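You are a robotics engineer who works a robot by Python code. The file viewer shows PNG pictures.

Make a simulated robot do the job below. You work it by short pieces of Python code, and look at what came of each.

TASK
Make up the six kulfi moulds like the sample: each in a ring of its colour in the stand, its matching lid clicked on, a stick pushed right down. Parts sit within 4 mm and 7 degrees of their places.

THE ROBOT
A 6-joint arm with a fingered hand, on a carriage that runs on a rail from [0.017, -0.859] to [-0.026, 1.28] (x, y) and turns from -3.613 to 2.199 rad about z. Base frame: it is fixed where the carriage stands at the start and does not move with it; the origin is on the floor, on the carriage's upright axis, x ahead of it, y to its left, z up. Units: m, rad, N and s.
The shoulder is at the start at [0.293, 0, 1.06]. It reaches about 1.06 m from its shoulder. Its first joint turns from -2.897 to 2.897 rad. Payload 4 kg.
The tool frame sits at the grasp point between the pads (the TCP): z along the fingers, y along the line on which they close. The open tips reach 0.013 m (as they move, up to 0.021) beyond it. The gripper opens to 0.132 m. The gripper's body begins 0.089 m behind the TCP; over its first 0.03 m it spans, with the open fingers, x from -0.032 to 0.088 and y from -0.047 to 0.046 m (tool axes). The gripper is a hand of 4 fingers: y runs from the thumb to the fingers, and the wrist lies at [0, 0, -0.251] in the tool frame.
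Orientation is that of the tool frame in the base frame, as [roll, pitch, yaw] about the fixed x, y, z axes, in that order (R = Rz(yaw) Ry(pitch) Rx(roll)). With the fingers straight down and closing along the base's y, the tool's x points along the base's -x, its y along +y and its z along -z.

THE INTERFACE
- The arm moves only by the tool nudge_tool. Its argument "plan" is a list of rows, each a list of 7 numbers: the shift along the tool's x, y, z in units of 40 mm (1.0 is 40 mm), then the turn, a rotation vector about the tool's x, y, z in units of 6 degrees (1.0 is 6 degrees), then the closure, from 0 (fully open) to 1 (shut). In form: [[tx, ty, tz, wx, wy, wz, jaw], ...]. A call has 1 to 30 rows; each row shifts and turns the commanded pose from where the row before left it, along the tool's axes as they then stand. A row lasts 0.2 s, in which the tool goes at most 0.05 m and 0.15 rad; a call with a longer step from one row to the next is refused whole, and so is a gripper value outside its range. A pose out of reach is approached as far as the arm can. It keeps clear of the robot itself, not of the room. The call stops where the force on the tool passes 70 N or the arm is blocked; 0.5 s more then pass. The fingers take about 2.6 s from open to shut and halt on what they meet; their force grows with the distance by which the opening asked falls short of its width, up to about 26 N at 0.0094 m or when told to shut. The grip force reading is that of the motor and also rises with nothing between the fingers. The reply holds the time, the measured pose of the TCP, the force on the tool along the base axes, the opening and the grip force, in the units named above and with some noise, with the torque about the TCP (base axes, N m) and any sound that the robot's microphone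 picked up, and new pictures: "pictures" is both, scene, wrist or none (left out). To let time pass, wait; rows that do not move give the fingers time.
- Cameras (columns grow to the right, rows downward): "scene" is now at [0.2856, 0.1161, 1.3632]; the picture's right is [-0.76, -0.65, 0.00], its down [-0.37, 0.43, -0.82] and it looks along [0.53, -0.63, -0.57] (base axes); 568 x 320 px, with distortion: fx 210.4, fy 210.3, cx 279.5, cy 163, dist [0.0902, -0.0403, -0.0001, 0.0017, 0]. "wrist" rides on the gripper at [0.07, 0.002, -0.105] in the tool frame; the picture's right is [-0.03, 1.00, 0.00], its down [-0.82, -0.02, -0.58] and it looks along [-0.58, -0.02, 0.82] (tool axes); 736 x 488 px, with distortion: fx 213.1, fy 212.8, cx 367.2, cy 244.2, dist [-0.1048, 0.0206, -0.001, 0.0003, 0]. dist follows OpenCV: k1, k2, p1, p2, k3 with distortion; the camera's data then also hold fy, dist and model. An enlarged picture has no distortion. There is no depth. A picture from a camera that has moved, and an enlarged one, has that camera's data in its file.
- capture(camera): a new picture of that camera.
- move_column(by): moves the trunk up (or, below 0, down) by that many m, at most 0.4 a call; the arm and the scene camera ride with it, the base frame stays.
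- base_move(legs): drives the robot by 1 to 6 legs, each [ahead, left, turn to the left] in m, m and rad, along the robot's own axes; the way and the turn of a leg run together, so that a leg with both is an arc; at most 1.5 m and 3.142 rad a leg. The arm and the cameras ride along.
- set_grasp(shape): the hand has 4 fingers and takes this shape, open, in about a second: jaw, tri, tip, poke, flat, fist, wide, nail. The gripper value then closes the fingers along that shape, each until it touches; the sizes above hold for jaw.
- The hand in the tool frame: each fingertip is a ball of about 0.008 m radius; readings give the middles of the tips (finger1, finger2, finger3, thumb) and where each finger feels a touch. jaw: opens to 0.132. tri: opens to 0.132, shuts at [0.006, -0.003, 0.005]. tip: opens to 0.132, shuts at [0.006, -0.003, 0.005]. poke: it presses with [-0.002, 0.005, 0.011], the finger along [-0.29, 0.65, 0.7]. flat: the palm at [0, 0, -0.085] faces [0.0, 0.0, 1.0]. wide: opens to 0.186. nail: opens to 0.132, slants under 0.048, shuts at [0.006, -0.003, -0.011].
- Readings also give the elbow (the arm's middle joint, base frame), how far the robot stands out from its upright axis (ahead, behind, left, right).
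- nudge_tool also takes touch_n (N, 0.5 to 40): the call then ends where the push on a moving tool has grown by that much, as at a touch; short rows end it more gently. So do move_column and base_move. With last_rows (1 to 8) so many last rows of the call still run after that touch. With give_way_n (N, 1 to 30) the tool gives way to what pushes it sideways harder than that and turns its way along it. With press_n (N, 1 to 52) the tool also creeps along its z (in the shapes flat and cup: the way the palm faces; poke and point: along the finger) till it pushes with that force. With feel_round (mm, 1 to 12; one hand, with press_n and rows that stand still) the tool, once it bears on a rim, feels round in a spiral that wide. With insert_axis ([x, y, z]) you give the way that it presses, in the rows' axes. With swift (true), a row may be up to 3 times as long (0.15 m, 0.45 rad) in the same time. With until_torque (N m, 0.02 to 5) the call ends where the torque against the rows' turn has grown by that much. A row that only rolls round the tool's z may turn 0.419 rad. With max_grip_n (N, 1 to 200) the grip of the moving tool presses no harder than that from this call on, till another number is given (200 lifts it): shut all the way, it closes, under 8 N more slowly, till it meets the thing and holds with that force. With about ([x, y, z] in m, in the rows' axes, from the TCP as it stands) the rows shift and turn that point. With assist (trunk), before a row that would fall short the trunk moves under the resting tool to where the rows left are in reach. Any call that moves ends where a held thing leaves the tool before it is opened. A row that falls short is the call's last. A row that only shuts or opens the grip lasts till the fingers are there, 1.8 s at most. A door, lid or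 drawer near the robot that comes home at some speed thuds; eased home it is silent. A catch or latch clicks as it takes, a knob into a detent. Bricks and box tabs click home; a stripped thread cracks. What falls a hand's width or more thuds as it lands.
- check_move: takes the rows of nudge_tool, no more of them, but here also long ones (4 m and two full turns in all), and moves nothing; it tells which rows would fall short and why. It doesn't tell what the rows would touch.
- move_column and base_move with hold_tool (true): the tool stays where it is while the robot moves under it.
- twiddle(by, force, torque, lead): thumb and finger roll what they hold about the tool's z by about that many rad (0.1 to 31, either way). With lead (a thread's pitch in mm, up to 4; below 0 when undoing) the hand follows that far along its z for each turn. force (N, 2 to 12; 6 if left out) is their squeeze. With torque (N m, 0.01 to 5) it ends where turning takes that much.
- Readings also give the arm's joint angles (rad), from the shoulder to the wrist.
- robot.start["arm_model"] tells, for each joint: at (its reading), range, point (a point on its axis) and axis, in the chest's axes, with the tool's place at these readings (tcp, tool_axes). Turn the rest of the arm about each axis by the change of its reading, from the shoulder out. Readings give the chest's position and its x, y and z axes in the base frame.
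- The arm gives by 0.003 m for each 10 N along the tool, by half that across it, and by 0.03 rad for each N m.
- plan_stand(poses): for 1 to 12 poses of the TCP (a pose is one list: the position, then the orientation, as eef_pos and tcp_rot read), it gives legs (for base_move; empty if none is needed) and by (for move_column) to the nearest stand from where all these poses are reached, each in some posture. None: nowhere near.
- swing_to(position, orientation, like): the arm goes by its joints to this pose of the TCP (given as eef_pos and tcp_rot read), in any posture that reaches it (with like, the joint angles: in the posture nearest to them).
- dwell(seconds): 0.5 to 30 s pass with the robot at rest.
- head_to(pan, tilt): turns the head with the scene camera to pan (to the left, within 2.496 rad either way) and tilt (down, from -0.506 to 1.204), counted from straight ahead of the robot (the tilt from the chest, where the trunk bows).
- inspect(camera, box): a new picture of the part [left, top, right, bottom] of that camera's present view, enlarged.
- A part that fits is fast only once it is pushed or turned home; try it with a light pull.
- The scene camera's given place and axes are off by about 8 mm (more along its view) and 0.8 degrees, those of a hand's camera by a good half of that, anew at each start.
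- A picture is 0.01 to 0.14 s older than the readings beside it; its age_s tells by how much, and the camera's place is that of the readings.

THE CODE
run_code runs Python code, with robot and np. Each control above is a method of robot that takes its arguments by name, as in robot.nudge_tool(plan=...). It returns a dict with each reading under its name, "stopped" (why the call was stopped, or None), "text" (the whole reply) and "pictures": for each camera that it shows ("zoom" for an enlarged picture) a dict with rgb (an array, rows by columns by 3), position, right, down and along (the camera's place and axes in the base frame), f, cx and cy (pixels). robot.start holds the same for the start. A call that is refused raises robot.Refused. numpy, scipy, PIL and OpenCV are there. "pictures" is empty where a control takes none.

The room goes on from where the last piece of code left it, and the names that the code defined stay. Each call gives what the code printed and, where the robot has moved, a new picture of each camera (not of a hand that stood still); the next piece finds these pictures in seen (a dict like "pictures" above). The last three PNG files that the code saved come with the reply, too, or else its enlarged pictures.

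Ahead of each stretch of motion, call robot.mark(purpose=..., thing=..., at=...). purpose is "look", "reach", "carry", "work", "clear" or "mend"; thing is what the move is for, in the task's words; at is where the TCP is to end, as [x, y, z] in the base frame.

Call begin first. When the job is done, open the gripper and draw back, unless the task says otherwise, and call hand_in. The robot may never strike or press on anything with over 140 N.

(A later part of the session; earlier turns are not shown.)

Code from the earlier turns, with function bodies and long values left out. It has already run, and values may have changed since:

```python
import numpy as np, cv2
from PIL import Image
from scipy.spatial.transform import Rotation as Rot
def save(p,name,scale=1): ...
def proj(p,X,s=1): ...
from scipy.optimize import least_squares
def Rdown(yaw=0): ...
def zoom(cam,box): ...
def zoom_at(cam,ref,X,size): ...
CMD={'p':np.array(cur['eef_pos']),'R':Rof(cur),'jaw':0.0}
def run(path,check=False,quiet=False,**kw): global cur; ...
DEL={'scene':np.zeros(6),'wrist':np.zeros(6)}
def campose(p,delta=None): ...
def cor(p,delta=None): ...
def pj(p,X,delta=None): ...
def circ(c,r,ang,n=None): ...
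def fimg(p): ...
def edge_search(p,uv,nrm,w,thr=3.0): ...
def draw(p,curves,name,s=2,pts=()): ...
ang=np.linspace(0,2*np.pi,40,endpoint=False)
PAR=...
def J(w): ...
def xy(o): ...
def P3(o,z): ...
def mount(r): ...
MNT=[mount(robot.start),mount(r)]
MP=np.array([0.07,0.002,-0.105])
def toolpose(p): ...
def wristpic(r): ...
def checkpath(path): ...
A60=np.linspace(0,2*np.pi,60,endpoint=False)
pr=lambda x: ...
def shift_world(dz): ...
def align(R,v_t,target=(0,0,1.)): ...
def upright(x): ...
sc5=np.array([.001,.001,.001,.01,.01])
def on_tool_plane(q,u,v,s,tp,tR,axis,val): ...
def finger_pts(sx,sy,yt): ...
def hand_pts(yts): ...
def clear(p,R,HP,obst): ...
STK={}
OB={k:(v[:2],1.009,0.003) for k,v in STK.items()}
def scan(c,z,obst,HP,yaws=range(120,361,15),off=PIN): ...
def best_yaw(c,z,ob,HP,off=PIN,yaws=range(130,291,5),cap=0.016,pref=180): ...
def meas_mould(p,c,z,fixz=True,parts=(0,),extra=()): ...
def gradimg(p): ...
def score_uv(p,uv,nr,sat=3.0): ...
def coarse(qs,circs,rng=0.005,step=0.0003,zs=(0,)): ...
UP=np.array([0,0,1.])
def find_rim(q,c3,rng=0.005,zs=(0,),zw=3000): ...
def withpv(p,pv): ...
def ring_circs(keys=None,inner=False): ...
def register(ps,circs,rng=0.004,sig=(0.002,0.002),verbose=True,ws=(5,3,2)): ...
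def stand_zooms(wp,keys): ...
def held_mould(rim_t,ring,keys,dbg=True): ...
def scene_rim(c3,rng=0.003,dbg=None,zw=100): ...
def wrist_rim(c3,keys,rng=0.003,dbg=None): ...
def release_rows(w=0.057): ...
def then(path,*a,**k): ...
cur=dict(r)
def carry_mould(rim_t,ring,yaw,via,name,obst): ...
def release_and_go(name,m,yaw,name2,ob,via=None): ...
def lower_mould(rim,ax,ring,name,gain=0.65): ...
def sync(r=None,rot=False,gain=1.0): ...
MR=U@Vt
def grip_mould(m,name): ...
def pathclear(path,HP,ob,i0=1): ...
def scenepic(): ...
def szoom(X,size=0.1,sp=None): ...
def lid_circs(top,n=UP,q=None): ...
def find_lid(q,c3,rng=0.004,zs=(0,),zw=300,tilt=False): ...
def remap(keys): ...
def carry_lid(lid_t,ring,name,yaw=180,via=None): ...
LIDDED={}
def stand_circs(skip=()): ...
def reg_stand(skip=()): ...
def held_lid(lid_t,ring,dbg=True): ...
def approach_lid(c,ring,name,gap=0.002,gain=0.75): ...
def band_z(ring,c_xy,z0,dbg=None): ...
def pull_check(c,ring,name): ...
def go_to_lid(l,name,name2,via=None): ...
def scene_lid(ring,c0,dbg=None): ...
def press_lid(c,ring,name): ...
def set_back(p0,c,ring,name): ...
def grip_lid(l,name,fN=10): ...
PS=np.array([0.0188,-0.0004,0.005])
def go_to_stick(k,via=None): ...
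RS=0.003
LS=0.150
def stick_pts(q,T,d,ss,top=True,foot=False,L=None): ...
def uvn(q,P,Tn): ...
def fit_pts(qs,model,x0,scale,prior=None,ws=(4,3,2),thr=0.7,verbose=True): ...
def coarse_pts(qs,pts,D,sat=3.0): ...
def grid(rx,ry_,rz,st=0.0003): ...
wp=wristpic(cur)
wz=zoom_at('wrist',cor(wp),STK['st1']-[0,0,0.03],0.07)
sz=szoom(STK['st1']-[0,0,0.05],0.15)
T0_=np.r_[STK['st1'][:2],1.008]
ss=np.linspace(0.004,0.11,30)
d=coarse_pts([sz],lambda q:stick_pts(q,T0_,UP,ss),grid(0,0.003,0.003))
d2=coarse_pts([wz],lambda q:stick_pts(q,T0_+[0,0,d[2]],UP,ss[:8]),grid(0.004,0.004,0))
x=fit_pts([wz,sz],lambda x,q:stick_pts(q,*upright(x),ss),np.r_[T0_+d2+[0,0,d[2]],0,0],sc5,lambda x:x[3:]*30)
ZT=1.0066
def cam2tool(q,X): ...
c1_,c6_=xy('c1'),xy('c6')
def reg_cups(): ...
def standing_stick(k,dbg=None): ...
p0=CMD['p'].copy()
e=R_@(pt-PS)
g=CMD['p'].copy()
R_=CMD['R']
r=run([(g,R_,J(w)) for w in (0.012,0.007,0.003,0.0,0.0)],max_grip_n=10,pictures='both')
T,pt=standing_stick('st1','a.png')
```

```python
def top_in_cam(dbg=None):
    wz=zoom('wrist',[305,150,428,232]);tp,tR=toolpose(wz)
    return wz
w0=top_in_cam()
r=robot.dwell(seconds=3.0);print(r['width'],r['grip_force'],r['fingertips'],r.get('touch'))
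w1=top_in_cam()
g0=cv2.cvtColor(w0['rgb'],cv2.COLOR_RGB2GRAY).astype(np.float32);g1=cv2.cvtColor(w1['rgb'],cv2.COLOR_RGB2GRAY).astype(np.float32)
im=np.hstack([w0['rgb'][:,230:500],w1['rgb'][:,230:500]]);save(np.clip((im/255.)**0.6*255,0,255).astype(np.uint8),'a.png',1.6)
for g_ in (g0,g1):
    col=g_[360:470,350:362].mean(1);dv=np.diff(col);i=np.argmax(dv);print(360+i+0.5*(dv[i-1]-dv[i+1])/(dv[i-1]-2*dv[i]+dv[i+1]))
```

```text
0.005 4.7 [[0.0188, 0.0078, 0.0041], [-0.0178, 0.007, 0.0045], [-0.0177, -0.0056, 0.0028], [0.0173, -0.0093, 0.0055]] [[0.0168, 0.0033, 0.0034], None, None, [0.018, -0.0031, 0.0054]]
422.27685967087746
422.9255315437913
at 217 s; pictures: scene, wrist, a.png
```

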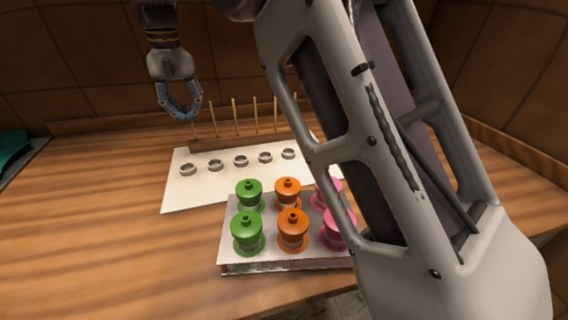

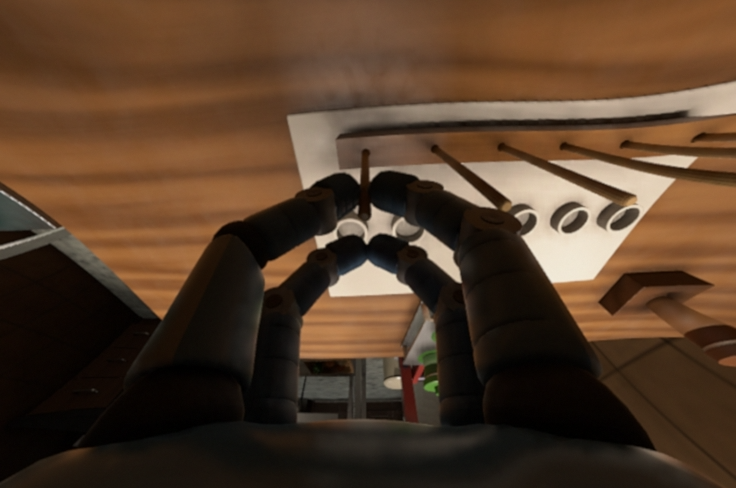

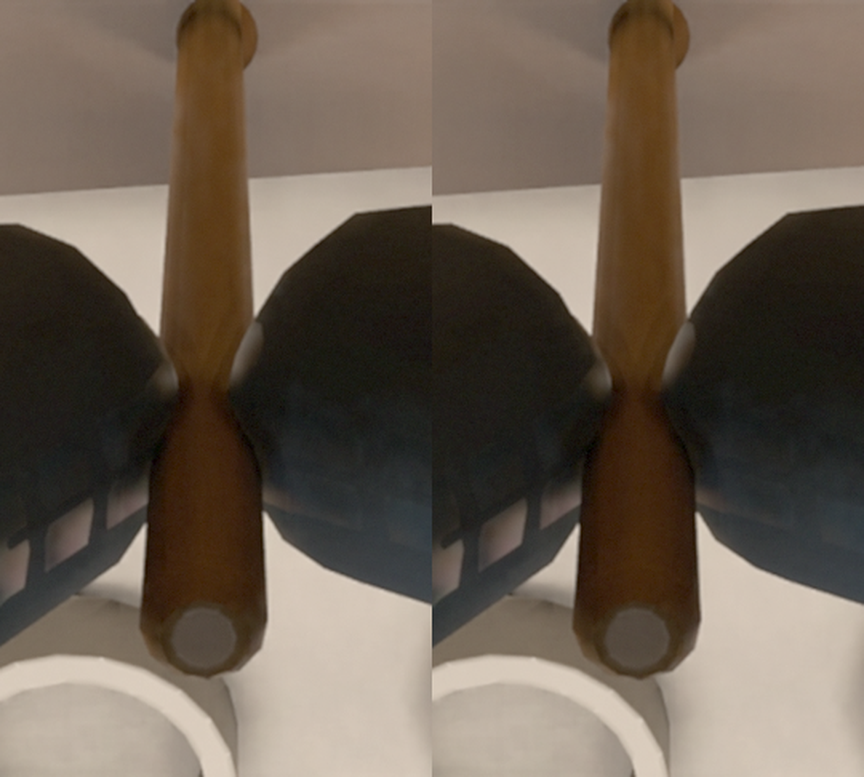

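```python
ZN=0.9462+0.0131
def hole(ring): c,n=LIDDED[ring];return c+n*0.0131
def carry_stick(pt,ring,via=None,gap=0.010):
    g=CMD['p'].copy();Rp=Rdown(180);foot_t=pt+[0,0,LS-0.023]
    tgt=hole(ring)+[0,0,gap]-Rp@foot_t
    robot.mark(purpose='carry',thing='stick',at=list(tgt))
    dv=tgt-g;dv[2]=0;L=np.linalg.norm(dv);dv/=L
    pts=via(g,tgt) if via else [np.r_[(g+dv*0.03)[:2],g[2]+0.075],np.r_[(g+dv*0.55*L)[:2],tgt[2]+0.012],tgt-dv*0.03+[0,0,0.008]]
    path=[(g+[0,0,h],CMD['R'],1.0) for h in (0.004,0.012,0.025,0.041)]
    path=then(path,pts+[tgt],Rp,vmax=0.03)
    HPc=hand_pts([[0.008]]*4);ds=np.linspace(-0.02,LS-0.026,25)
    HP=(np.vstack([HPc[0],pt+np.outer(ds,[0,0,1])]),np.r_[HPc[1],np.full(len(ds),0.003)])
    cl=pathclear(path,HP,OB,0);print('  rows',len(path),'clearance',cl);assert cl[0]>0.006
    r=run(path,check=True,pictures='both');MNT.append(mount(r));sync(r,rot=True)
del OB['st1']
carry_stick(pt,'Gn');print(cur['fingertips'])
save(zoom('wrist',[290,90,445,240]),'a.png',1.5);save(szoom(hole('Gn')+[0,0,0.06],0.2),'b.png',2)
```

```text
rows 20 clearance (np.float64(0.010299955193958214), 'Gn nub')
t=221.8 pos=[ 0.5504 -0.447   1.1039] err_mm=[-2.3 -2.4  3.2] rot_err=[ 0.03 -0.17 -0.17] F=[-0.5, -0.4, -0.4] M=[0.0, 0.03, 0.0] w=0.0042 gf=4.4 stop=None 
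   > touch: [[0.0168, 0.0019, 0.0042], -, -, [0.0183, -0.003, 0.0049]]
   > joints allow a turn about the tool's z of: [0.698, -5.236]
  cam-implied tcp [ 0.55   -0.4456  1.1017] vs cmd mm [-2.6 -1.   1. ] rot [ 0.04 -0.17 -0.15]
[[0.0188, 0.0078, 0.0041], [-0.0178, 0.007, 0.0045], [-0.0184, -0.006, 0.004], [0.0173, -0.0093, 0.0055]]
at 222 s; pictures: scene, wrist, a.png, b.png
```

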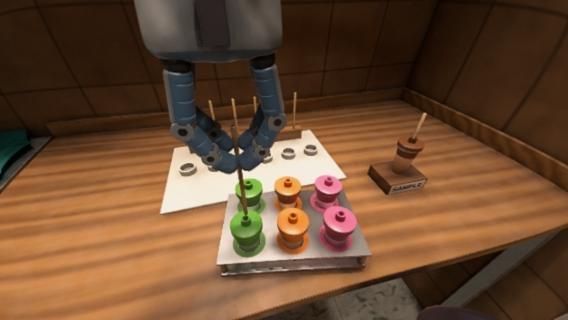

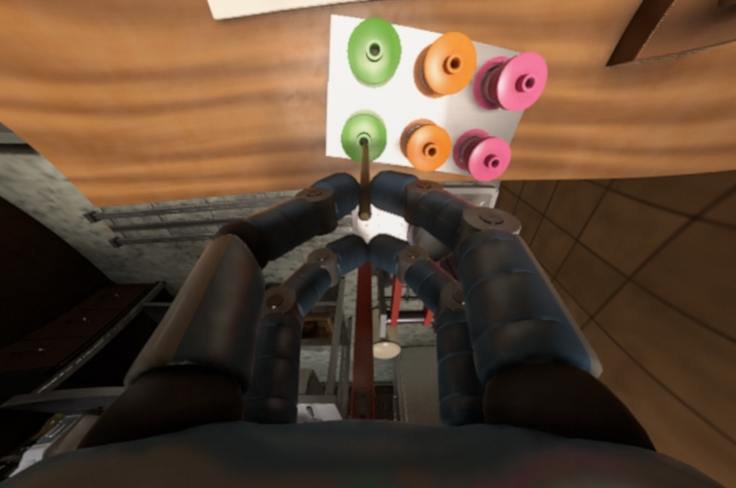

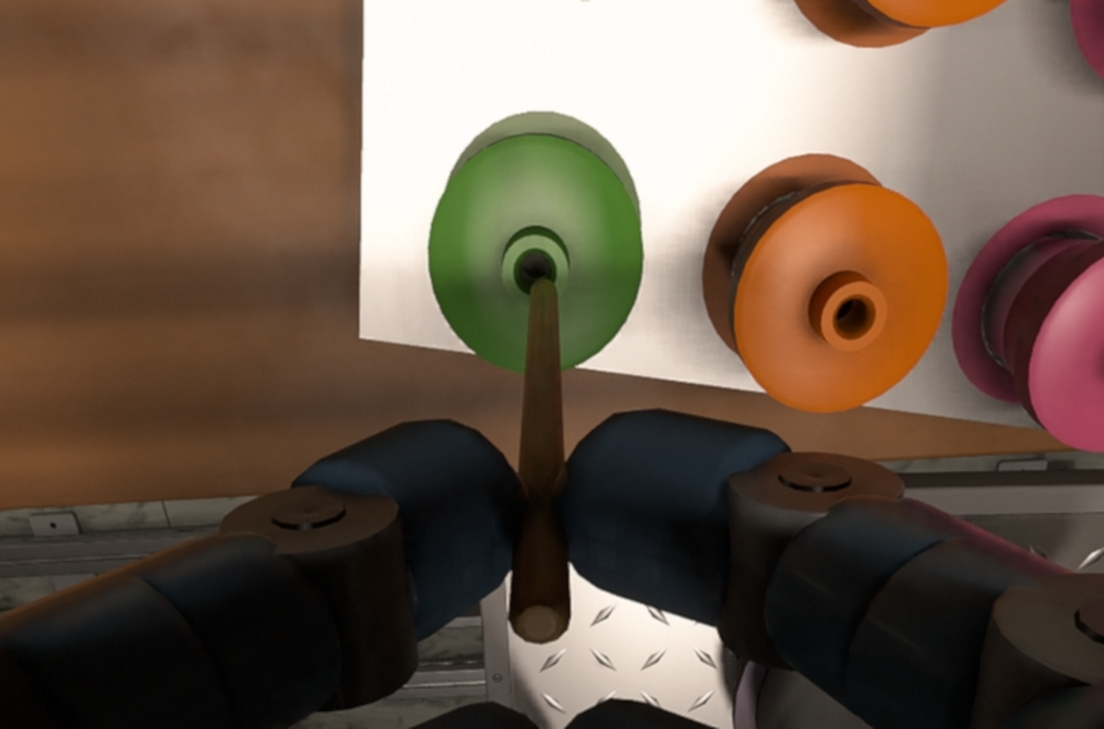

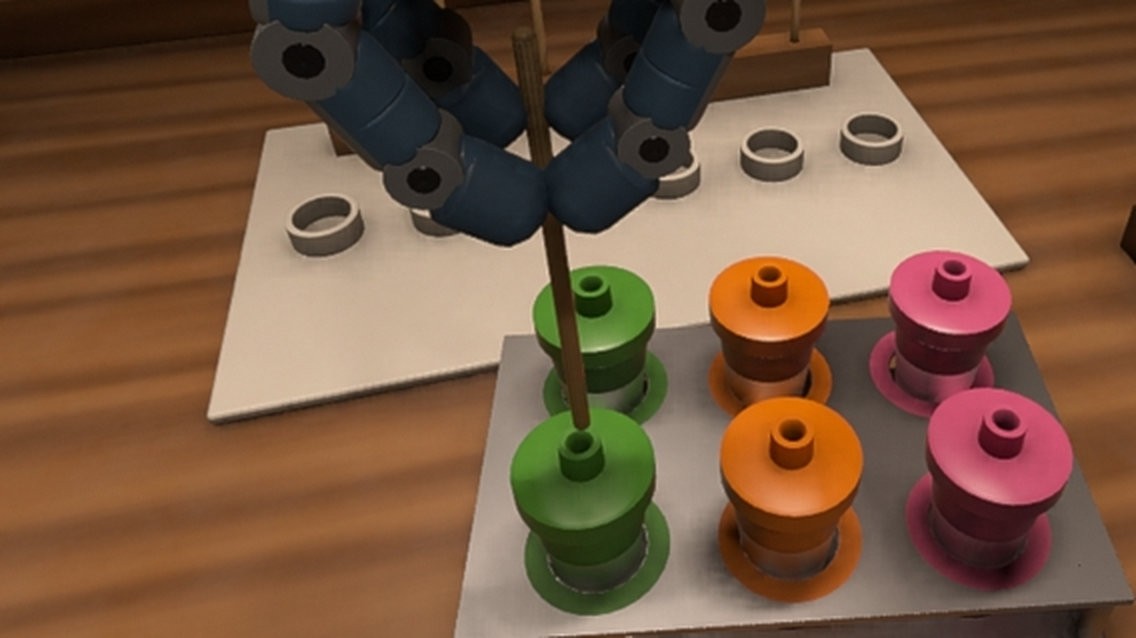

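```python
DONE=set()
def held_stick(pt,ring,fitL=False,dbg=True,x0=None,foot=True):
    global LS
    pv,zs_=reg_stand();wp=wristpic(cur)
    q=withpv(wp,pv);o,Rc=campose(q)
    # tool pose in the registered frame
    Rd=Rot.from_rotvec(DEL['wrist'][3:]).as_matrix();Rg_=Rc@Rd.T;og=o-Rg_@DEL['wrist'][:3];tR=Rg_@MR.T;tp=og-tR@MP
    T=tp+tR@(pt-[0,0,0.023]);F=T-UP*LS;sp=scenepic()
    w1=withpv(zoom_at('wrist',cor(wp),F,0.06),pv);w2=withpv(zoom_at('wrist',cor(wp),T-UP*0.02,0.03),pv)
    s1=szoom(F+UP*0.01,0.07,sp);s2=szoom(T-UP*0.01,0.06,sp)
    sF=np.linspace(LS-0.035,LS-0.004,14);sT=np.linspace(0.004,0.014,8)
    dT=coarse_pts([w2,s2],lambda q:stick_pts(q,T,UP,sT),grid(0.003,0.002,0.003,0.0004));T=T+dT
    if foot:
        dF=coarse_pts([w1,s1],lambda q:stick_pts(q,T,UP,sF[6:],False,True),grid(0.008,0.006,0,0.0003))
    else: dF=np.r_[(hole(ring)-T)[:2]*LS/(T[2]-ZN),0]
    sm=min(LS-0.004,T[2]-ZN-0.004)
    def model(x,q):
        T,d=upright(x);L=x[5]
        if q is w2 or q is s2: return stick_pts(q,T,d,sT)
        return stick_pts(q,T,d,np.linspace(sm-0.04,sm,20),False,foot,L)
    x=fit_pts([w1,w2,s1,s2],model,np.r_[T,-dF[:2]/LS,LS],np.r_[sc5,.001],lambda x:np.array([(x[5]-LS)*(50 if fitL else 1e4)]),ws=(5,4,3))
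    if fitL: LS=x[5];print('  length',LS)
    T,d=upright(x);F=T-d*LS;H=hole(ring);X=T-d*(T[2]-H[2])/d[2]
    print('  top',T,'tilt',np.round(np.degrees(x[3:5]),2),'foot-hole mm',np.round((F-H)*1000,1),'axis at hole mm',np.round((X-H)[:2]*1000,1),'pinch in tool',cam2tool(q,T-d*0.023))
    if dbg:
        lc=[circ(*k[:2],ang,k[2]) for k in lid_circs(*LIDDED[ring])]
        ims=[draw(q_,[model(x,q_)[0]]+(lc if q_ in (w1,s1) else []),None,1) if False else draw(q_,[model(x,q_)[0]]+lc,None,1) for q_ in (w1,w2,s1,s2)]
        Image.fromarray(np.hstack([ims[0][:,150:590],ims[1][:,150:590]])).save('a.png');Image.fromarray(np.hstack(ims[2:])).save('b.png')
    return T,d,cam2tool(q,T-d*0.023)
T,d,pt=held_stick(pt,'Gn',fitL=True)
```

```text
reg [ 0.8 -1.8  0.2  2.3  5.7 -0.9] n 1517 med 0.25
  fit n 126 med 0.44 inl 0.71
  length 0.1501907443475115
  top [ 0.5657 -0.4472  1.1181] tilt [-1.42 -0.27] foot-hole mm [-0.2 -2.   8.6] axis at hole mm [-0.  -1.9] pinch in tool [ 0.016  -0.0001  0.0071]
at 222 s; pictures: a.png, b.png
```

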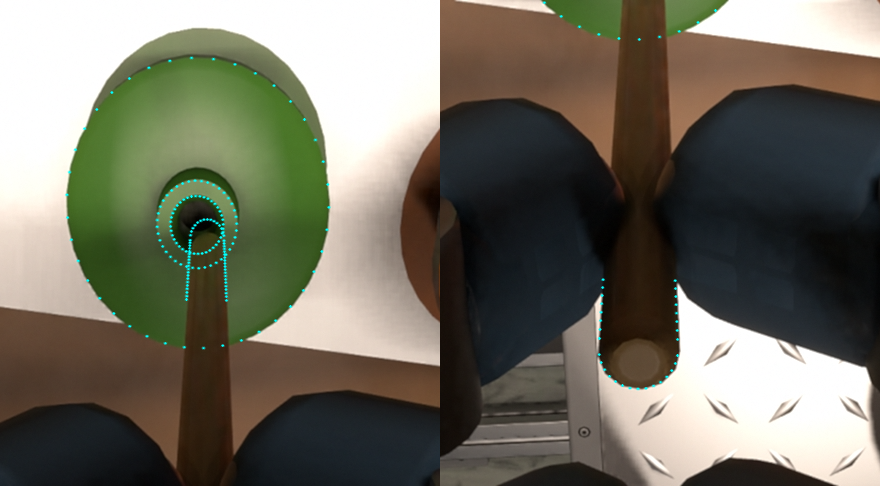

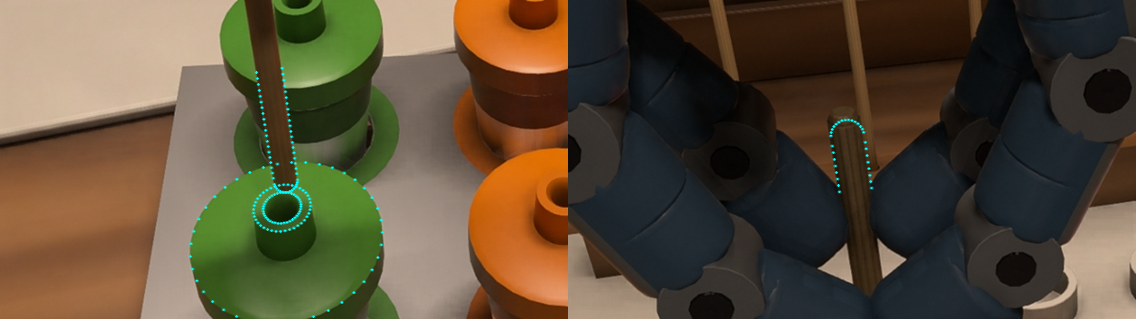

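```python
LS=0.1495
def bright(q,gam=0.5):
    q=dict(q);q['rgb']=np.clip((q['rgb']/255.)**gam*255,0,255).astype(np.uint8);q.pop('_f',None);q.pop('_g',None);fimg(q);gradimg(q);return q
def reg_tool(q):
    o,Rc=campose(q);Rd=Rot.from_rotvec(DEL['wrist'][3:]).as_matrix();Rg_=Rc@Rd.T;og=o-Rg_@DEL['wrist'][:3];tR=Rg_@MR.T
    return og-tR@MP,tR
def crop(im,uv,w=150,h=150,s=2):
    H,Wd=im.shape[:2];u=int(np.clip(uv[0]*s-w*s/2,0,Wd-w*s));v=int(np.clip(uv[1]*s-h*s/2,0,H-h*s));return im[v:v+h*s,u:u+w*s]
def held_stick(pt,ring,dbg=True,foot=True):
    pv,zs_=reg_stand();wp=wristpic(cur);q=withpv(wp,pv);tp,tR=reg_tool(q)
    T=tp+tR@(pt-[0,0,0.023]);z0=T[2];F=T-UP*LS;sp=scenepic();H=hole(ring)
    Fv=F if foot else H
    w1=bright(withpv(zoom_at('wrist',cor(wp),Fv,0.06),pv));w2=bright(withpv(zoom_at('wrist',cor(wp),T-UP*0.02,0.03),pv))
    s1=bright(szoom(Fv+UP*0.01,0.07,sp));s2=bright(szoom(T-UP*0.01,0.06,sp))
    sT=np.linspace(0.004,0.014,8)
    dT=coarse_pts([w2,s2],lambda q:stick_pts(q,T,UP,sT),grid(0.003,0.002,0.0012 if foot else 0.004,0.0004));T=T+dT
    sm=min(LS-0.004,T[2]-ZN-0.004)
    if foot: dF=coarse_pts([w1,s1],lambda q:stick_pts(q,T,UP,np.linspace(sm-0.015,sm,8),False,True),grid(0.008,0.006,0,0.0003))
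    else: dF=np.r_[(H-T)[:2]*LS/(T[2]-ZN),0]
    def model(x,q):
        T,d=upright(x)
        if q is w2 or q is s2: return stick_pts(q,T,d,sT)
        return stick_pts(q,T,d,np.linspace(max(sm-0.04,0.04),sm,20),False,foot,LS)
    x=fit_pts([w1,w2,s1,s2],model,np.r_[T,-dF[:2]/LS],sc5,lambda x:np.array([(x[2]-z0)*(1000 if foot else 100)]),ws=(4,3,3))
    T,d=upright(x);F=T-d*LS;X=T-d*(T[2]-H[2])/d[2];pt=cam2tool(q,T-d*0.023)
    print('  top',T,'tilt',np.round(np.degrees(x[3:5]),2),'foot-hole mm',np.round((F-H)*1000,1),'axis at hole mm',np.round((X-H)[:2]*1000,1),'pinch in tool',pt)
    if dbg:
        lc=[circ(*k[:2],ang[::2],k[2]) for k in lid_circs(*LIDDED[ring])[1:2]];Fv=F if foot else H
        ims=[crop(draw(q_,[model(x,q_)[0][::2]]+lc,None,2),pj(q_,c_)[0],130,150) for q_,c_ in ((w1,Fv),(s1,Fv),(w2,T),(s2,T))]
        Image.fromarray(np.hstack(ims)).save('a.png')
    return T,d,pt
T,d,pt=held_stick(np.array([0.017,-0.0001,0.0044]),'Gn')
```

```text
reg [ 0.8 -1.8  0.2  2.3  5.7 -0.8] n 1503 med 0.25
  fit n 145 med 0.33 inl 0.85
  top [ 0.5668 -0.4473  1.1199] tilt [-0.3  -0.29] foot-hole mm [-2.1 -2.  11.2] axis at hole mm [-2. -2.] pinch in tool [ 0.0167 -0.      0.0053]
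at 222 s; pictures: a.png
```

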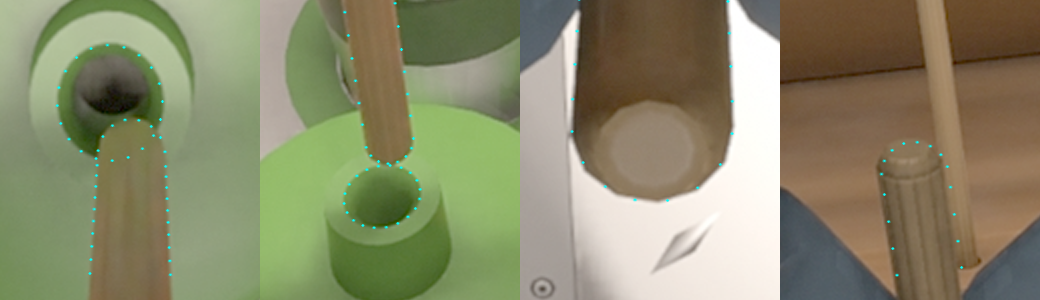

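```python
import inspect as _i
H=hole('Gn');F=T-d*LS
print(H,F)
e=(H-F)*[0.85,0.85,0]
g=CMD['p'].copy()
tgt=g+e+[0,0,-0.008]
robot.mark(purpose='carry',thing='stick',at=list(tgt))
r=run([(g+e*0.7+[0,0,-0.004],CMD['R'],1.0),(tgt,CMD['R'],1.0)],pictures='both');MNT.append(mount(r));sync(r,rot=True)
T,d,pt=held_stick(pt,'Gn')
```

```text
[ 0.5696 -0.4445  0.9593] [ 0.5676 -0.4465  0.9705]
t=222.5 pos=[ 0.5501 -0.4454  1.0937] err_mm=[-1.7 -1.5  0. ] rot_err=[ 0.02 -0.02 -0.13] F=[0.3, -1.5, 0.1] M=[-0.03, 0.04, 0.01] w=0.0042 gf=4.9 stop=None 
   > touch: [[0.0171, 0.0031, 0.0046], -, -, [0.0184, -0.0036, 0.005]]
   > joints allow a turn about the tool's z of: [0.698, -5.236]
  cam-implied tcp [ 0.5487 -0.4447  1.0927] vs cmd mm [-3.1 -0.7 -1. ] rot [ 0.05 -0.01  0.  ]
  reg [ 2.3 -1.2 -0.4  1.2  5.5 -2.9] n 1492 med 0.27
  fit n 143 med 0.28 inl 0.8
  top [ 0.5673 -0.4457  1.1107] tilt [ 0.07 -0.22] foot-hole mm [-2.5 -0.6  1.9] axis at hole mm [-2.5 -0.6] pinch in tool [ 0.0168 -0.      0.0049]
at 223 s; pictures: scene, wrist, a.png
```

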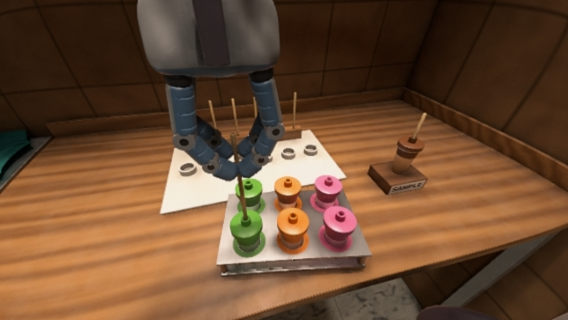

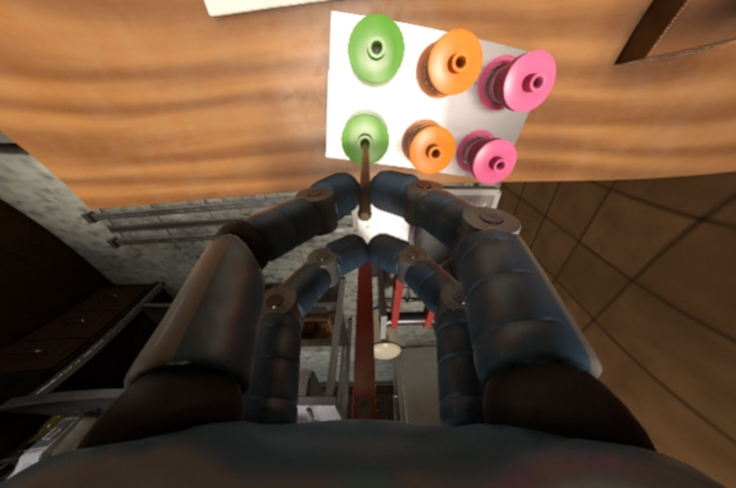

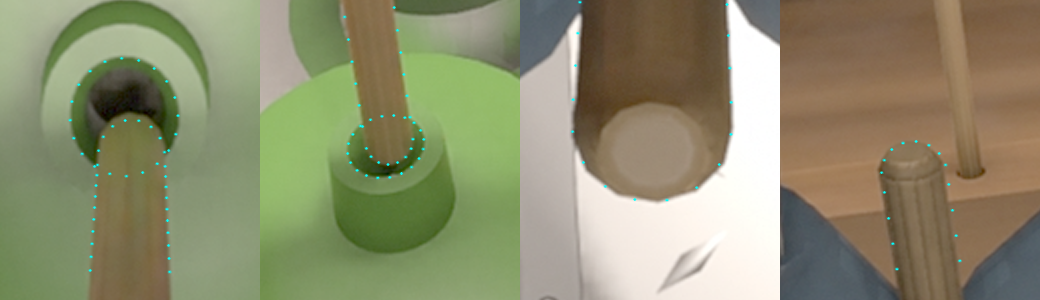

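```python
H=hole('Gn');F=T-d*LS
e=(H-F)*[1,1,0]
g=CMD['p'].copy()
tgt=g+e+[0,0,-0.012]
robot.mark(purpose='work',thing='stick',at=list(tgt))
path=[(g+e,CMD['R'],1.0)]+[(g+e+[0,0,-z],CMD['R'],1.0) for z in (0.001,0.003,0.006,0.009,0.012)]
r=run(path,touch_n=3,pictures='both');MNT.append(mount(r));sync(r,rot=True)
T,d,pt=held_stick(pt,'Gn',foot=False)
```

```text
t=224.2 pos=[ 0.553  -0.4432  1.0809] err_mm=[1.8 0.9 0.2] rot_err=[ 0.01 -0.01 -0.19] F=[-0.7, 0.1, -0.2] M=[0.01, -0.01, 0.0] w=0.0032 gf=5.0 stop=None 
   > touch: [[0.0165, 0.003, 0.0043], -, -, [0.0182, -0.0033, 0.0051]]
   > joints allow a turn about the tool's z of: [0.698, -5.236]
  cam-implied tcp [ 0.5523 -0.4428  1.0802] vs cmd mm [ 1.1  1.2 -0.6] rot [ 0.01 -0.05 -0.06]
  reg [ 1.  -1.4 -0.9  2.3  6.  -2.1] n 1443 med 0.29
  fit n 126 med 0.36 inl 0.82
  top [ 0.5684 -0.4433  1.0956] tilt [-0.42  0.82] foot-hole mm [ -0.1  -0.9 -13.2] axis at hole mm [-0.2 -0.8] pinch in tool [ 0.0159 -0.0002  0.007 ]
at 224 s; pictures: scene, wrist, a.png
```

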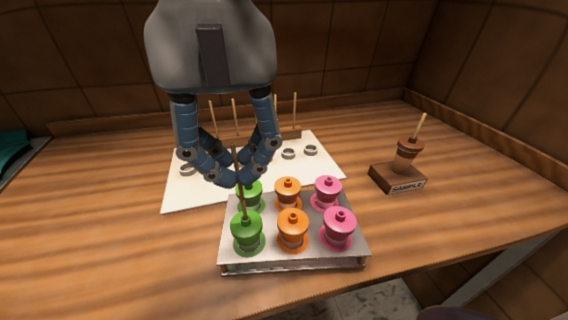

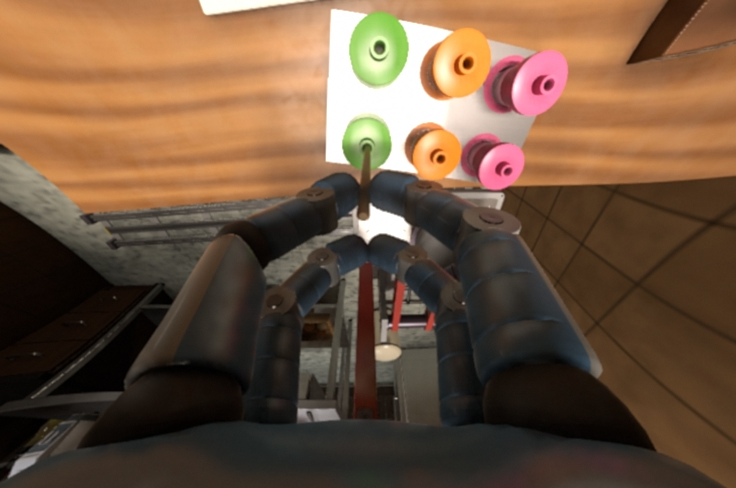

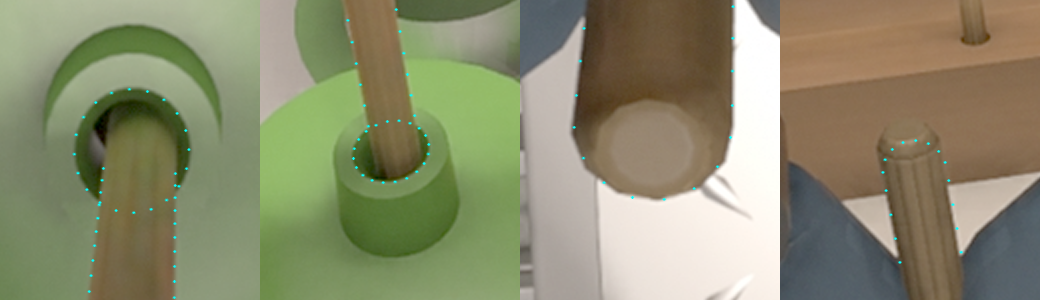

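```python
g=CMD['p'].copy();e=np.array([0.0008,-0.001,0])
tgt=g+e+[0,0,-0.087]
robot.mark(purpose='work',thing='stick',at=list(tgt))
zs=list(np.linspace(0.01,0.078,8))+[0.081,0.083,0.085,0.087]
path=[(g+e*min(1,z/0.02)+[0,0,-z],CMD['R'],1.0) for z in zs]
r=run(path,touch_n=4,check=True,pictures='both');MNT.append(mount(r));sync(r,rot=True)
print(r['text'][:600])
```

```text
t=228.6 pos=[ 0.5555 -0.4439  0.997 ] err_mm=[ 2.4 -0.1  3.8] rot_err=[ 0.01 -0.11 -0.18] F=[0.7, 1.0, 2.0] M=[0.0, 0.01, 0.06] w=0.0035 gf=6.9 stop=None 
   > touch: [[0.0171, 0.0026, 0.004], -, -, [0.0181, -0.0029, 0.0047]]
   > joints allow a turn about the tool's z of: [0.698, -5.236]
  cam-implied tcp [ 0.555  -0.4443  0.9957] vs cmd mm [ 1.9 -0.4  2.5] rot [ 0.08 -0.14 -0.06]
clock: 228.6
eef_pos: [0.5555, -0.4439, 0.997]
tcp_rot: [-3.141, -0.003, -0.004]
force: [0.7, 1.0, 2.0]
moment: [0.0, 0.01, 0.06]
width: 0.0035
grip_force: 6.9
shape: tri
fingertips: [[0.0188, 0.0078, 0.0041], [-0.0178, 0.007, 0.0045], [-0.0184, -0.006, 0.004], [0.0173, -0.0093, 0.0055]]
touch: [[0.0171, 0.0026, 0.004], -, -, [0.0181, -0.0029, 0.0047]]
joint angles: [-0.686, -0.271, 0.0, 2.25, 0.0, 1.159, 2.243]
elbow: [0.2722, -0.67, 1.3608]
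joints allow a turn about the tool's z of: [0.698, -5.236]
trunk travel left (down, up): [-0.256, 0.372]
robot x, y, heading: [0.0137, -0.6193, -0.013]
s
at 229 s; pictures: scene, wrist
```

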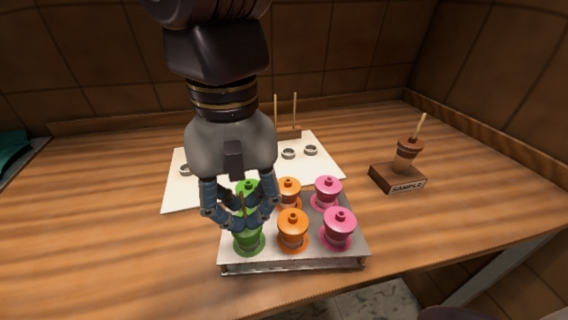

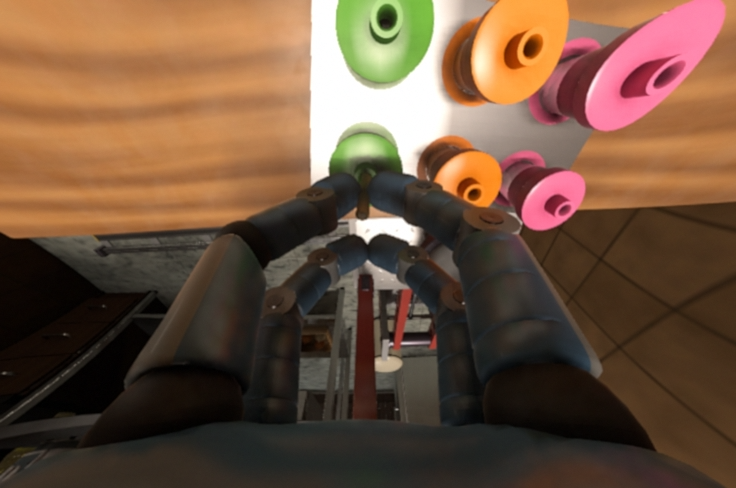

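```python
def stick_top(ring,z0=1.0135,dbg=None,sp=None,show_=True):
    sp=sp or scenepic();H=hole(ring);T0=np.r_[H[:2],z0]
    s=bright(szoom(T0-UP*0.02,0.09,sp))
    sT=np.linspace(0.004,0.014,8)
    # x fixed (along view ambiguous): search y,z
    G=np.array([[0,y,z] for y in np.arange(-0.003,0.0031,0.0004) for z in np.arange(-0.006,0.0121,0.0004)])
    dT=coarse_pts([s],lambda q:stick_pts(q,T0,UP,sT),G);T1=T0+dT
    if show_: print(ring,'stick top',T1)
    im=draw(s,[stick_pts(s,T1,UP,sT)[0]]+[circ(*k[:2],ang[::2],k[2]) for k in lid_circs(*LIDDED[ring])[1:2]],dbg,1.5)
    return T1,im
T1,im=stick_top('Gn',dbg='a.png')
```

```text
Gn stick top [ 0.5696 -0.4439  1.0175]
at 229 s; pictures: a.png
```

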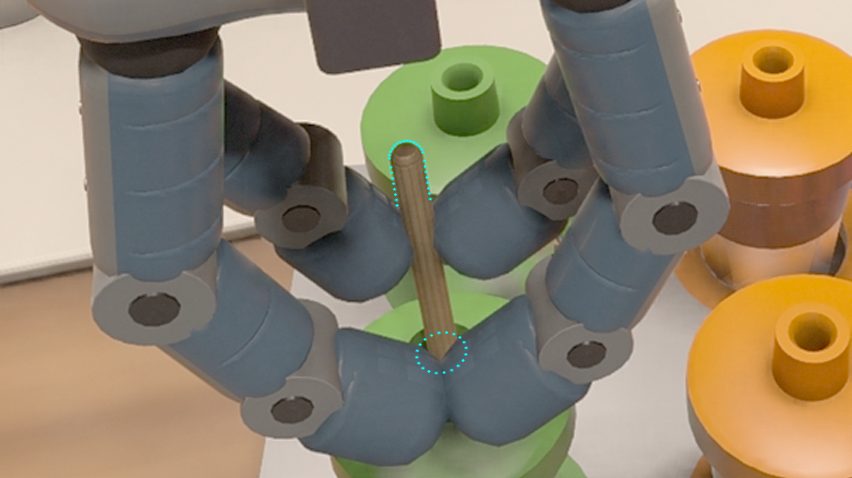

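```python
def top_both(pt,dbg=True,zr=0.008):
    pv,zs_=reg_stand();wp=wristpic(cur);q=withpv(wp,pv);tp,tR=reg_tool(q)
    T=tp+tR@(pt-[0,0,0.023]);sp=scenepic()
    w2=bright(withpv(zoom_at('wrist',cor(wp),T-UP*0.01,0.04),pv));s2=bright(szoom(T-UP*0.01,0.06,sp))
    sT=np.linspace(0.004,0.012,8)
    dT=coarse_pts([w2,s2],lambda q:stick_pts(q,T,UP,sT),grid(0.003,0.002,zr,0.0004));T=T+dT
    T=fit_pts([w2,s2],lambda x,q:stick_pts(q,x,UP,sT),T,np.full(3,.001),ws=(4,3,3))
    print('  top',T,'top in tool',cam2tool(q,T),'tcp(reg)',tp)
    if dbg: Image.fromarray(np.hstack([crop(draw(q_,[stick_pts(q_,T,UP,sT)[0]],None,2),pj(q_,T)[0],200,200) for q_ in (w2,s2)])).save('a.png')
    return T
Tt=top_both(np.array([0.0167,0,0.005]))
print(robot.dwell.__doc__)
```

```text
reg [ 0.7 -0.6 -0.8  1.1  7.  -1.7] n 1264 med 0.3
  fit n 44 med 0.46 inl 0.91
  top [ 0.5726 -0.4439  1.0142] top in tool [ 0.0175 -0.0009 -0.019 ] tcp(reg) [ 0.555  -0.4447  0.9953]
None
at 229 s; pictures: a.png
```

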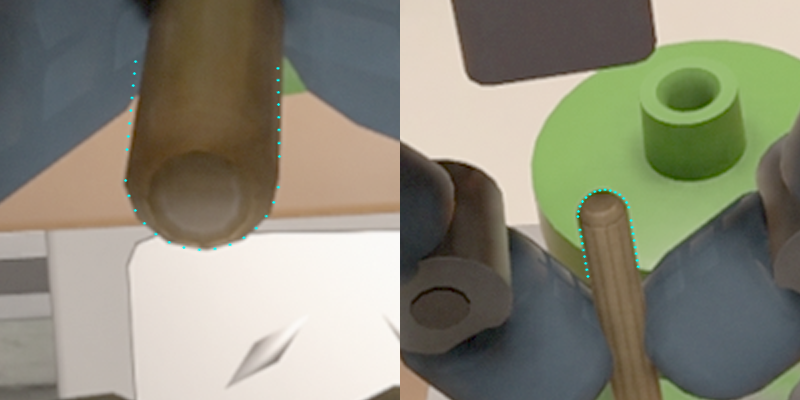

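```python
g=CMD['p'].copy()
tgt=g+[-0.002,0,-0.005]
robot.mark(purpose='work',thing='stick',at=list(tgt))
path=[(g+np.array([-0.002*min(1,i/3),0,-0.001*i]),CMD['R'],1.0) for i in range(1,6)]+[(tgt,CMD['R'],1.0)]*3
r=run(path,touch_n=4,pictures='both');MNT.append(mount(r));sync(r,rot=True)
print([l for l in r['text'].split('\n') if 'force' in l or 'heard' in l])
Tt=top_both(np.array([0.0167,0,0.004]))
```

```text
t=230.7 pos=[ 0.5532 -0.445   0.9904] err_mm=[ 0.2 -0.7 -0.3] rot_err=[-0.01  0.04 -0.16] F=[0.3, 0.8, 0.6] M=[0.0, -0.01, -0.02] w=0.0 gf=4.3 stop=None 
   > mean force: [0.03, -0.03, -0.04]
   > joints allow a turn about the tool's z of: [0.698, -5.236]
  cam-implied tcp [ 0.5526 -0.4462  0.9899] vs cmd mm [-0.4 -1.9 -0.8] rot [-0.02 -0.01 -0.08]
['force: [0.3, 0.8, 0.6]', 'mean force: [0.03, -0.03, -0.04]', 'grip_force: 4.3']
  reg [ 0.2  0.8 -0.3  2.3  7.1 -1. ] n 1145 med 0.29
  fit n 42 med 0.7 inl 0.81
  top [ 0.5661 -0.4447  1.0038] top in tool [ 0.0139 -0.0005 -0.0139] tcp(reg) [ 0.5521 -0.4451  0.99  ]
at 231 s; pictures: scene, wrist, a.png
```

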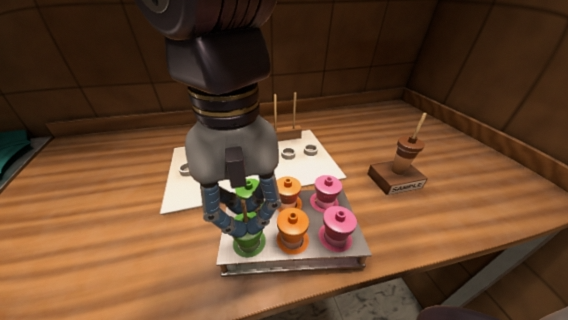

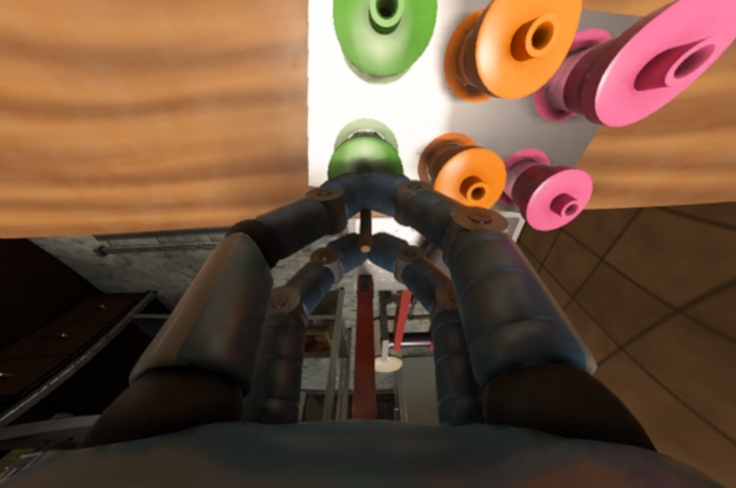

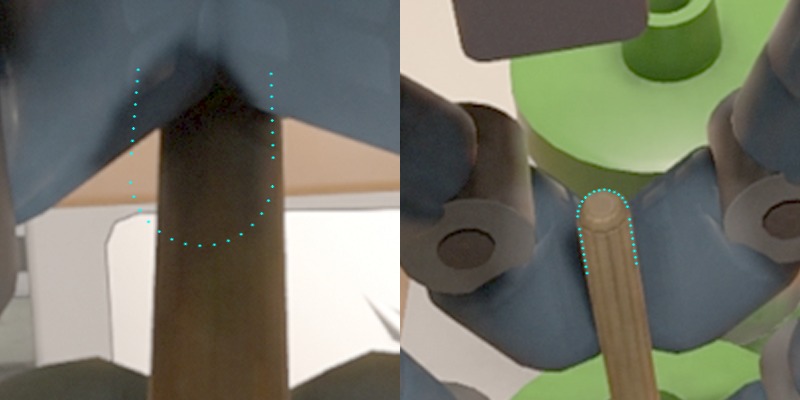

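```python
g=CMD['p'].copy()
robot.mark(purpose='clear',thing='stick',at=list(g))
path=[(g,CMD['R'],J(w)) for w in (0.004,0.009,0.015,0.022)]
r=run(path,pictures='both');MNT.append(mount(r));sync(r,rot=True)
T1,im=stick_top('Gn',dbg='b.png')
Tt=top_both(np.array([0.0167,0,0.0]))
```

```text
t=232.9 pos=[ 0.5532 -0.445   0.9904] err_mm=[0.6 1.2 0.5] rot_err=[-0.    0.04 -0.14] F=[-0.3, 0.3, -0.4] M=[0.0, 0.01, -0.04] w=0.0202 gf=0.1 stop=None 
   > mean force: [0.03, -0.06, 0.01]
   > joints allow a turn about the tool's z of: [0.698, -5.236]
  cam-implied tcp [ 0.5526 -0.4462  0.9899] vs cmd mm [-0. -0. -0.] rot [-0.02 -0.01 -0.06]
Gn stick top [ 0.5696 -0.4439  1.0075]
  reg [ 0.2  0.9 -0.3  1.7  6.9 -1.2] n 1255 med 0.27
  fit n 32 med 0.64 inl 0.72
  top [ 0.5656 -0.4446  1.0116] top in tool [ 0.0134 -0.0005 -0.0216] tcp(reg) [ 0.5521 -0.445   0.99  ]
at 233 s; pictures: scene, wrist, b.png, a.png
```

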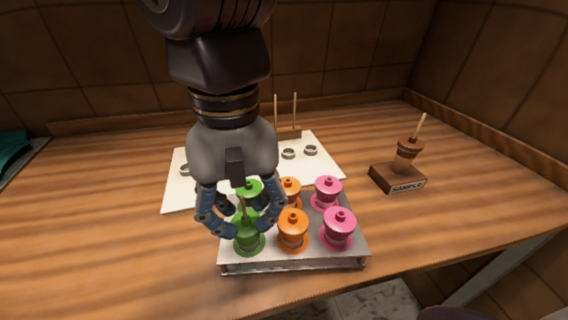

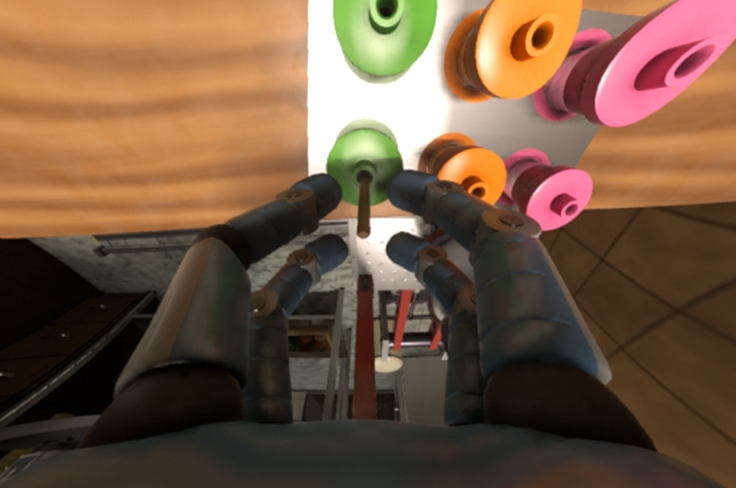

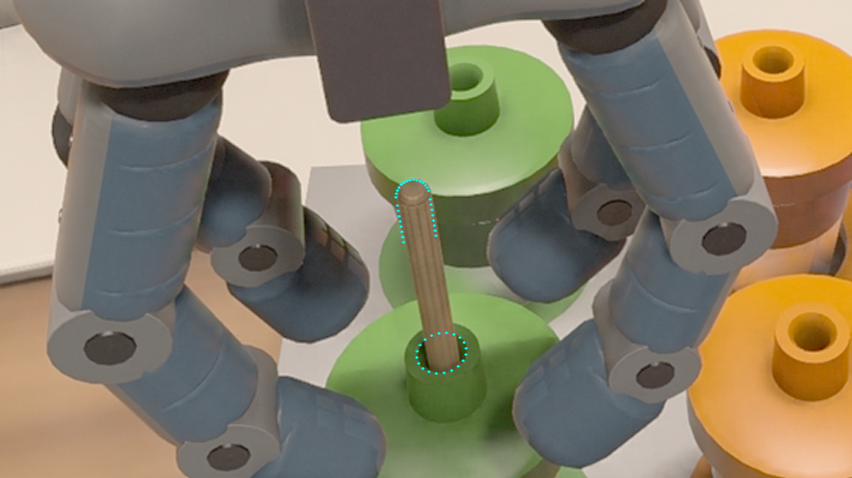

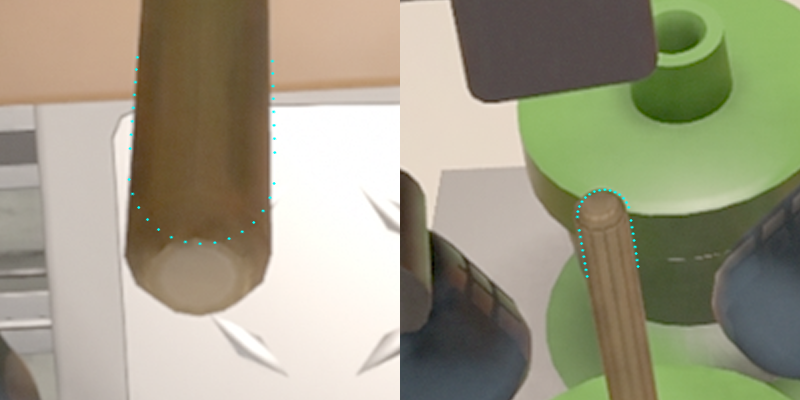

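```python
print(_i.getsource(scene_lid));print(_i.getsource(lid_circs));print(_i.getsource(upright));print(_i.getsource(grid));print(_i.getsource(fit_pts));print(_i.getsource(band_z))
def set_stick(ring,dbg=True,z0=1.0135,rng=0.008):
    pv,zs_=reg_stand();wp=wristpic(cur);q=withpv(wp,pv);sp=scenepic();H=hole(ring);T=np.r_[H[:2],z0]
    w2=bright(withpv(zoom_at('wrist',cor(wp),T-UP*0.02,0.06),pv));s2=bright(szoom(T-UP*0.025,0.08,sp))
    sT=np.linspace(0.004,0.012,8)
    dT=coarse_pts([w2,s2],lambda q:stick_pts(q,T,UP,sT),grid(rng,0.003,0.004,0.0004));T=T+dT
    sA=np.linspace(0.004,0.05,24)
    def model(x,q):
        T,d=upright(x);return stick_pts(q,T,d,sA)
    x=fit_pts([w2,s2],model,np.r_[T,(T-H)[:2]/0.054*0.5],sc5,ws=(6,4,3,3))
    T,d=upright(x);X=T-d*(T[2]-H[2])/d[2]
    print('  top',T,'tilt',np.round(np.degrees(x[3:5]),2),'axis at collar - ring mm',np.round((X[:2]-xy(ring))*1000,1),'top-ring',np.round((T[:2]-xy(ring))*1000,1),'top in tool',cam2tool(q,T))
    if dbg:
        lc=[circ(*k[:2],ang[::2],k[2]) for k in lid_circs(*LIDDED[ring])]
        Image.fromarray(np.hstack([crop(draw(q_,[model(x,q_)[0]]+lc,None,1.25),pj(q_,T-UP*0.03)[0],250,280) if 0 else cv2.resize(draw(q_,[model(x,q_)[0]]+lc,None,1.5),None,fx=600/1.5/q_['rgb'].shape[0],fy=600/1.5/q_['rgb'].shape[0]) for q_ in (w2,s2)])).save('a.png')
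    return T,d
Ts,ds_=set_stick('Gn')
```

```text
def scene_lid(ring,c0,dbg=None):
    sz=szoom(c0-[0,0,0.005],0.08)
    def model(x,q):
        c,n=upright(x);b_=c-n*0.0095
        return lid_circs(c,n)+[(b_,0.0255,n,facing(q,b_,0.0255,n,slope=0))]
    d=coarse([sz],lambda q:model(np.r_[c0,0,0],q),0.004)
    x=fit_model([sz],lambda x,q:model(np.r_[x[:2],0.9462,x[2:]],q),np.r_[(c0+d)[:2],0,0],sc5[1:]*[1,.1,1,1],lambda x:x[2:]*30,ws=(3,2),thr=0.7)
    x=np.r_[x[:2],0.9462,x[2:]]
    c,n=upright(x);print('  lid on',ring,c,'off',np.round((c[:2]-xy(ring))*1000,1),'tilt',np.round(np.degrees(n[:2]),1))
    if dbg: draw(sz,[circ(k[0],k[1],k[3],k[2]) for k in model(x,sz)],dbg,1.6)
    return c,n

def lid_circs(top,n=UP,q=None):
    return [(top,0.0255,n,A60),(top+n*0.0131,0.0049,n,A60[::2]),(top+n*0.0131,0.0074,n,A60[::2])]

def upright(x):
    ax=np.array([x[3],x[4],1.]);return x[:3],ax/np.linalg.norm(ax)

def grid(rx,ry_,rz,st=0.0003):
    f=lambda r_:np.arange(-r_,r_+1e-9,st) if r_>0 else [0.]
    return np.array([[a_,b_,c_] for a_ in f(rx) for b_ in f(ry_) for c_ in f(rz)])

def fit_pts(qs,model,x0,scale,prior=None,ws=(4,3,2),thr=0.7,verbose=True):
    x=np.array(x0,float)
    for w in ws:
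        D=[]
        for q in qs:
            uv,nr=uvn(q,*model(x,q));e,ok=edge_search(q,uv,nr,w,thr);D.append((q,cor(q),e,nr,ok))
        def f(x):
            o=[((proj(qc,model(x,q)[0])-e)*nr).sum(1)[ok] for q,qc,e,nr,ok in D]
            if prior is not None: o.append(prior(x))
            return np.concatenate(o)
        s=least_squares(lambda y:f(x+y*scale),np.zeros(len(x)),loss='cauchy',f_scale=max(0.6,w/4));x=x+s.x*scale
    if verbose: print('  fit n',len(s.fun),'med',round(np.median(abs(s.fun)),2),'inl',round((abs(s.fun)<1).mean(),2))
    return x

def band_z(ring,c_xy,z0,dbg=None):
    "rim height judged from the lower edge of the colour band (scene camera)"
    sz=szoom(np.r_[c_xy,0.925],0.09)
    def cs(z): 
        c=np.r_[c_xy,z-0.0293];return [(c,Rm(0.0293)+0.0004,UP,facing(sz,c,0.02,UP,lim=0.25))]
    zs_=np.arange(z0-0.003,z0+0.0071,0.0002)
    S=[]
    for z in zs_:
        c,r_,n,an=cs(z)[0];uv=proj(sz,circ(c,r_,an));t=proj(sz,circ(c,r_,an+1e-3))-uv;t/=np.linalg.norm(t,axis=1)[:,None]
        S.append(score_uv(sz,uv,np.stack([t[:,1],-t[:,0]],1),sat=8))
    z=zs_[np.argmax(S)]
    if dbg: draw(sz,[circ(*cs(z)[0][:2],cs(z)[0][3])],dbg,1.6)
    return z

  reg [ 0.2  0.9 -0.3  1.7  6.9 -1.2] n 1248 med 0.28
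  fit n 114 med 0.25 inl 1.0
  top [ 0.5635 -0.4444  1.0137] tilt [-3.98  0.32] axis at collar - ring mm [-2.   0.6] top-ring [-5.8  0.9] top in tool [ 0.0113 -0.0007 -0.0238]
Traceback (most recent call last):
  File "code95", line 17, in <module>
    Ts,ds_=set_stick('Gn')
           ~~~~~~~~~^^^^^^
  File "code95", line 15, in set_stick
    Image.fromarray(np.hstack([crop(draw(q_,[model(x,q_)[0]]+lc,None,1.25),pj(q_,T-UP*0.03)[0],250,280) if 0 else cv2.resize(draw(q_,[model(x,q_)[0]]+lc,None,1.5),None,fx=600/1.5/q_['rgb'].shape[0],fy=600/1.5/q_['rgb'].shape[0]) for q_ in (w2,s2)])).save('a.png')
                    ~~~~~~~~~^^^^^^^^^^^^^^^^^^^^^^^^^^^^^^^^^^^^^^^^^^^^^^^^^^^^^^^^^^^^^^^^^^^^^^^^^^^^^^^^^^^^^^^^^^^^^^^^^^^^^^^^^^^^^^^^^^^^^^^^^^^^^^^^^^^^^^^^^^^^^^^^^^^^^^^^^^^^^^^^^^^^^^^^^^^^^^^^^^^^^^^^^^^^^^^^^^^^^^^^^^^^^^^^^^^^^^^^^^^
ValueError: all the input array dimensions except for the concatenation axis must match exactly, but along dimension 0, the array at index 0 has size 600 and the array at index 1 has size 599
at 233 s; pictures: 815_zoom.png, 817_zoom.png, 818_zoom.png
```

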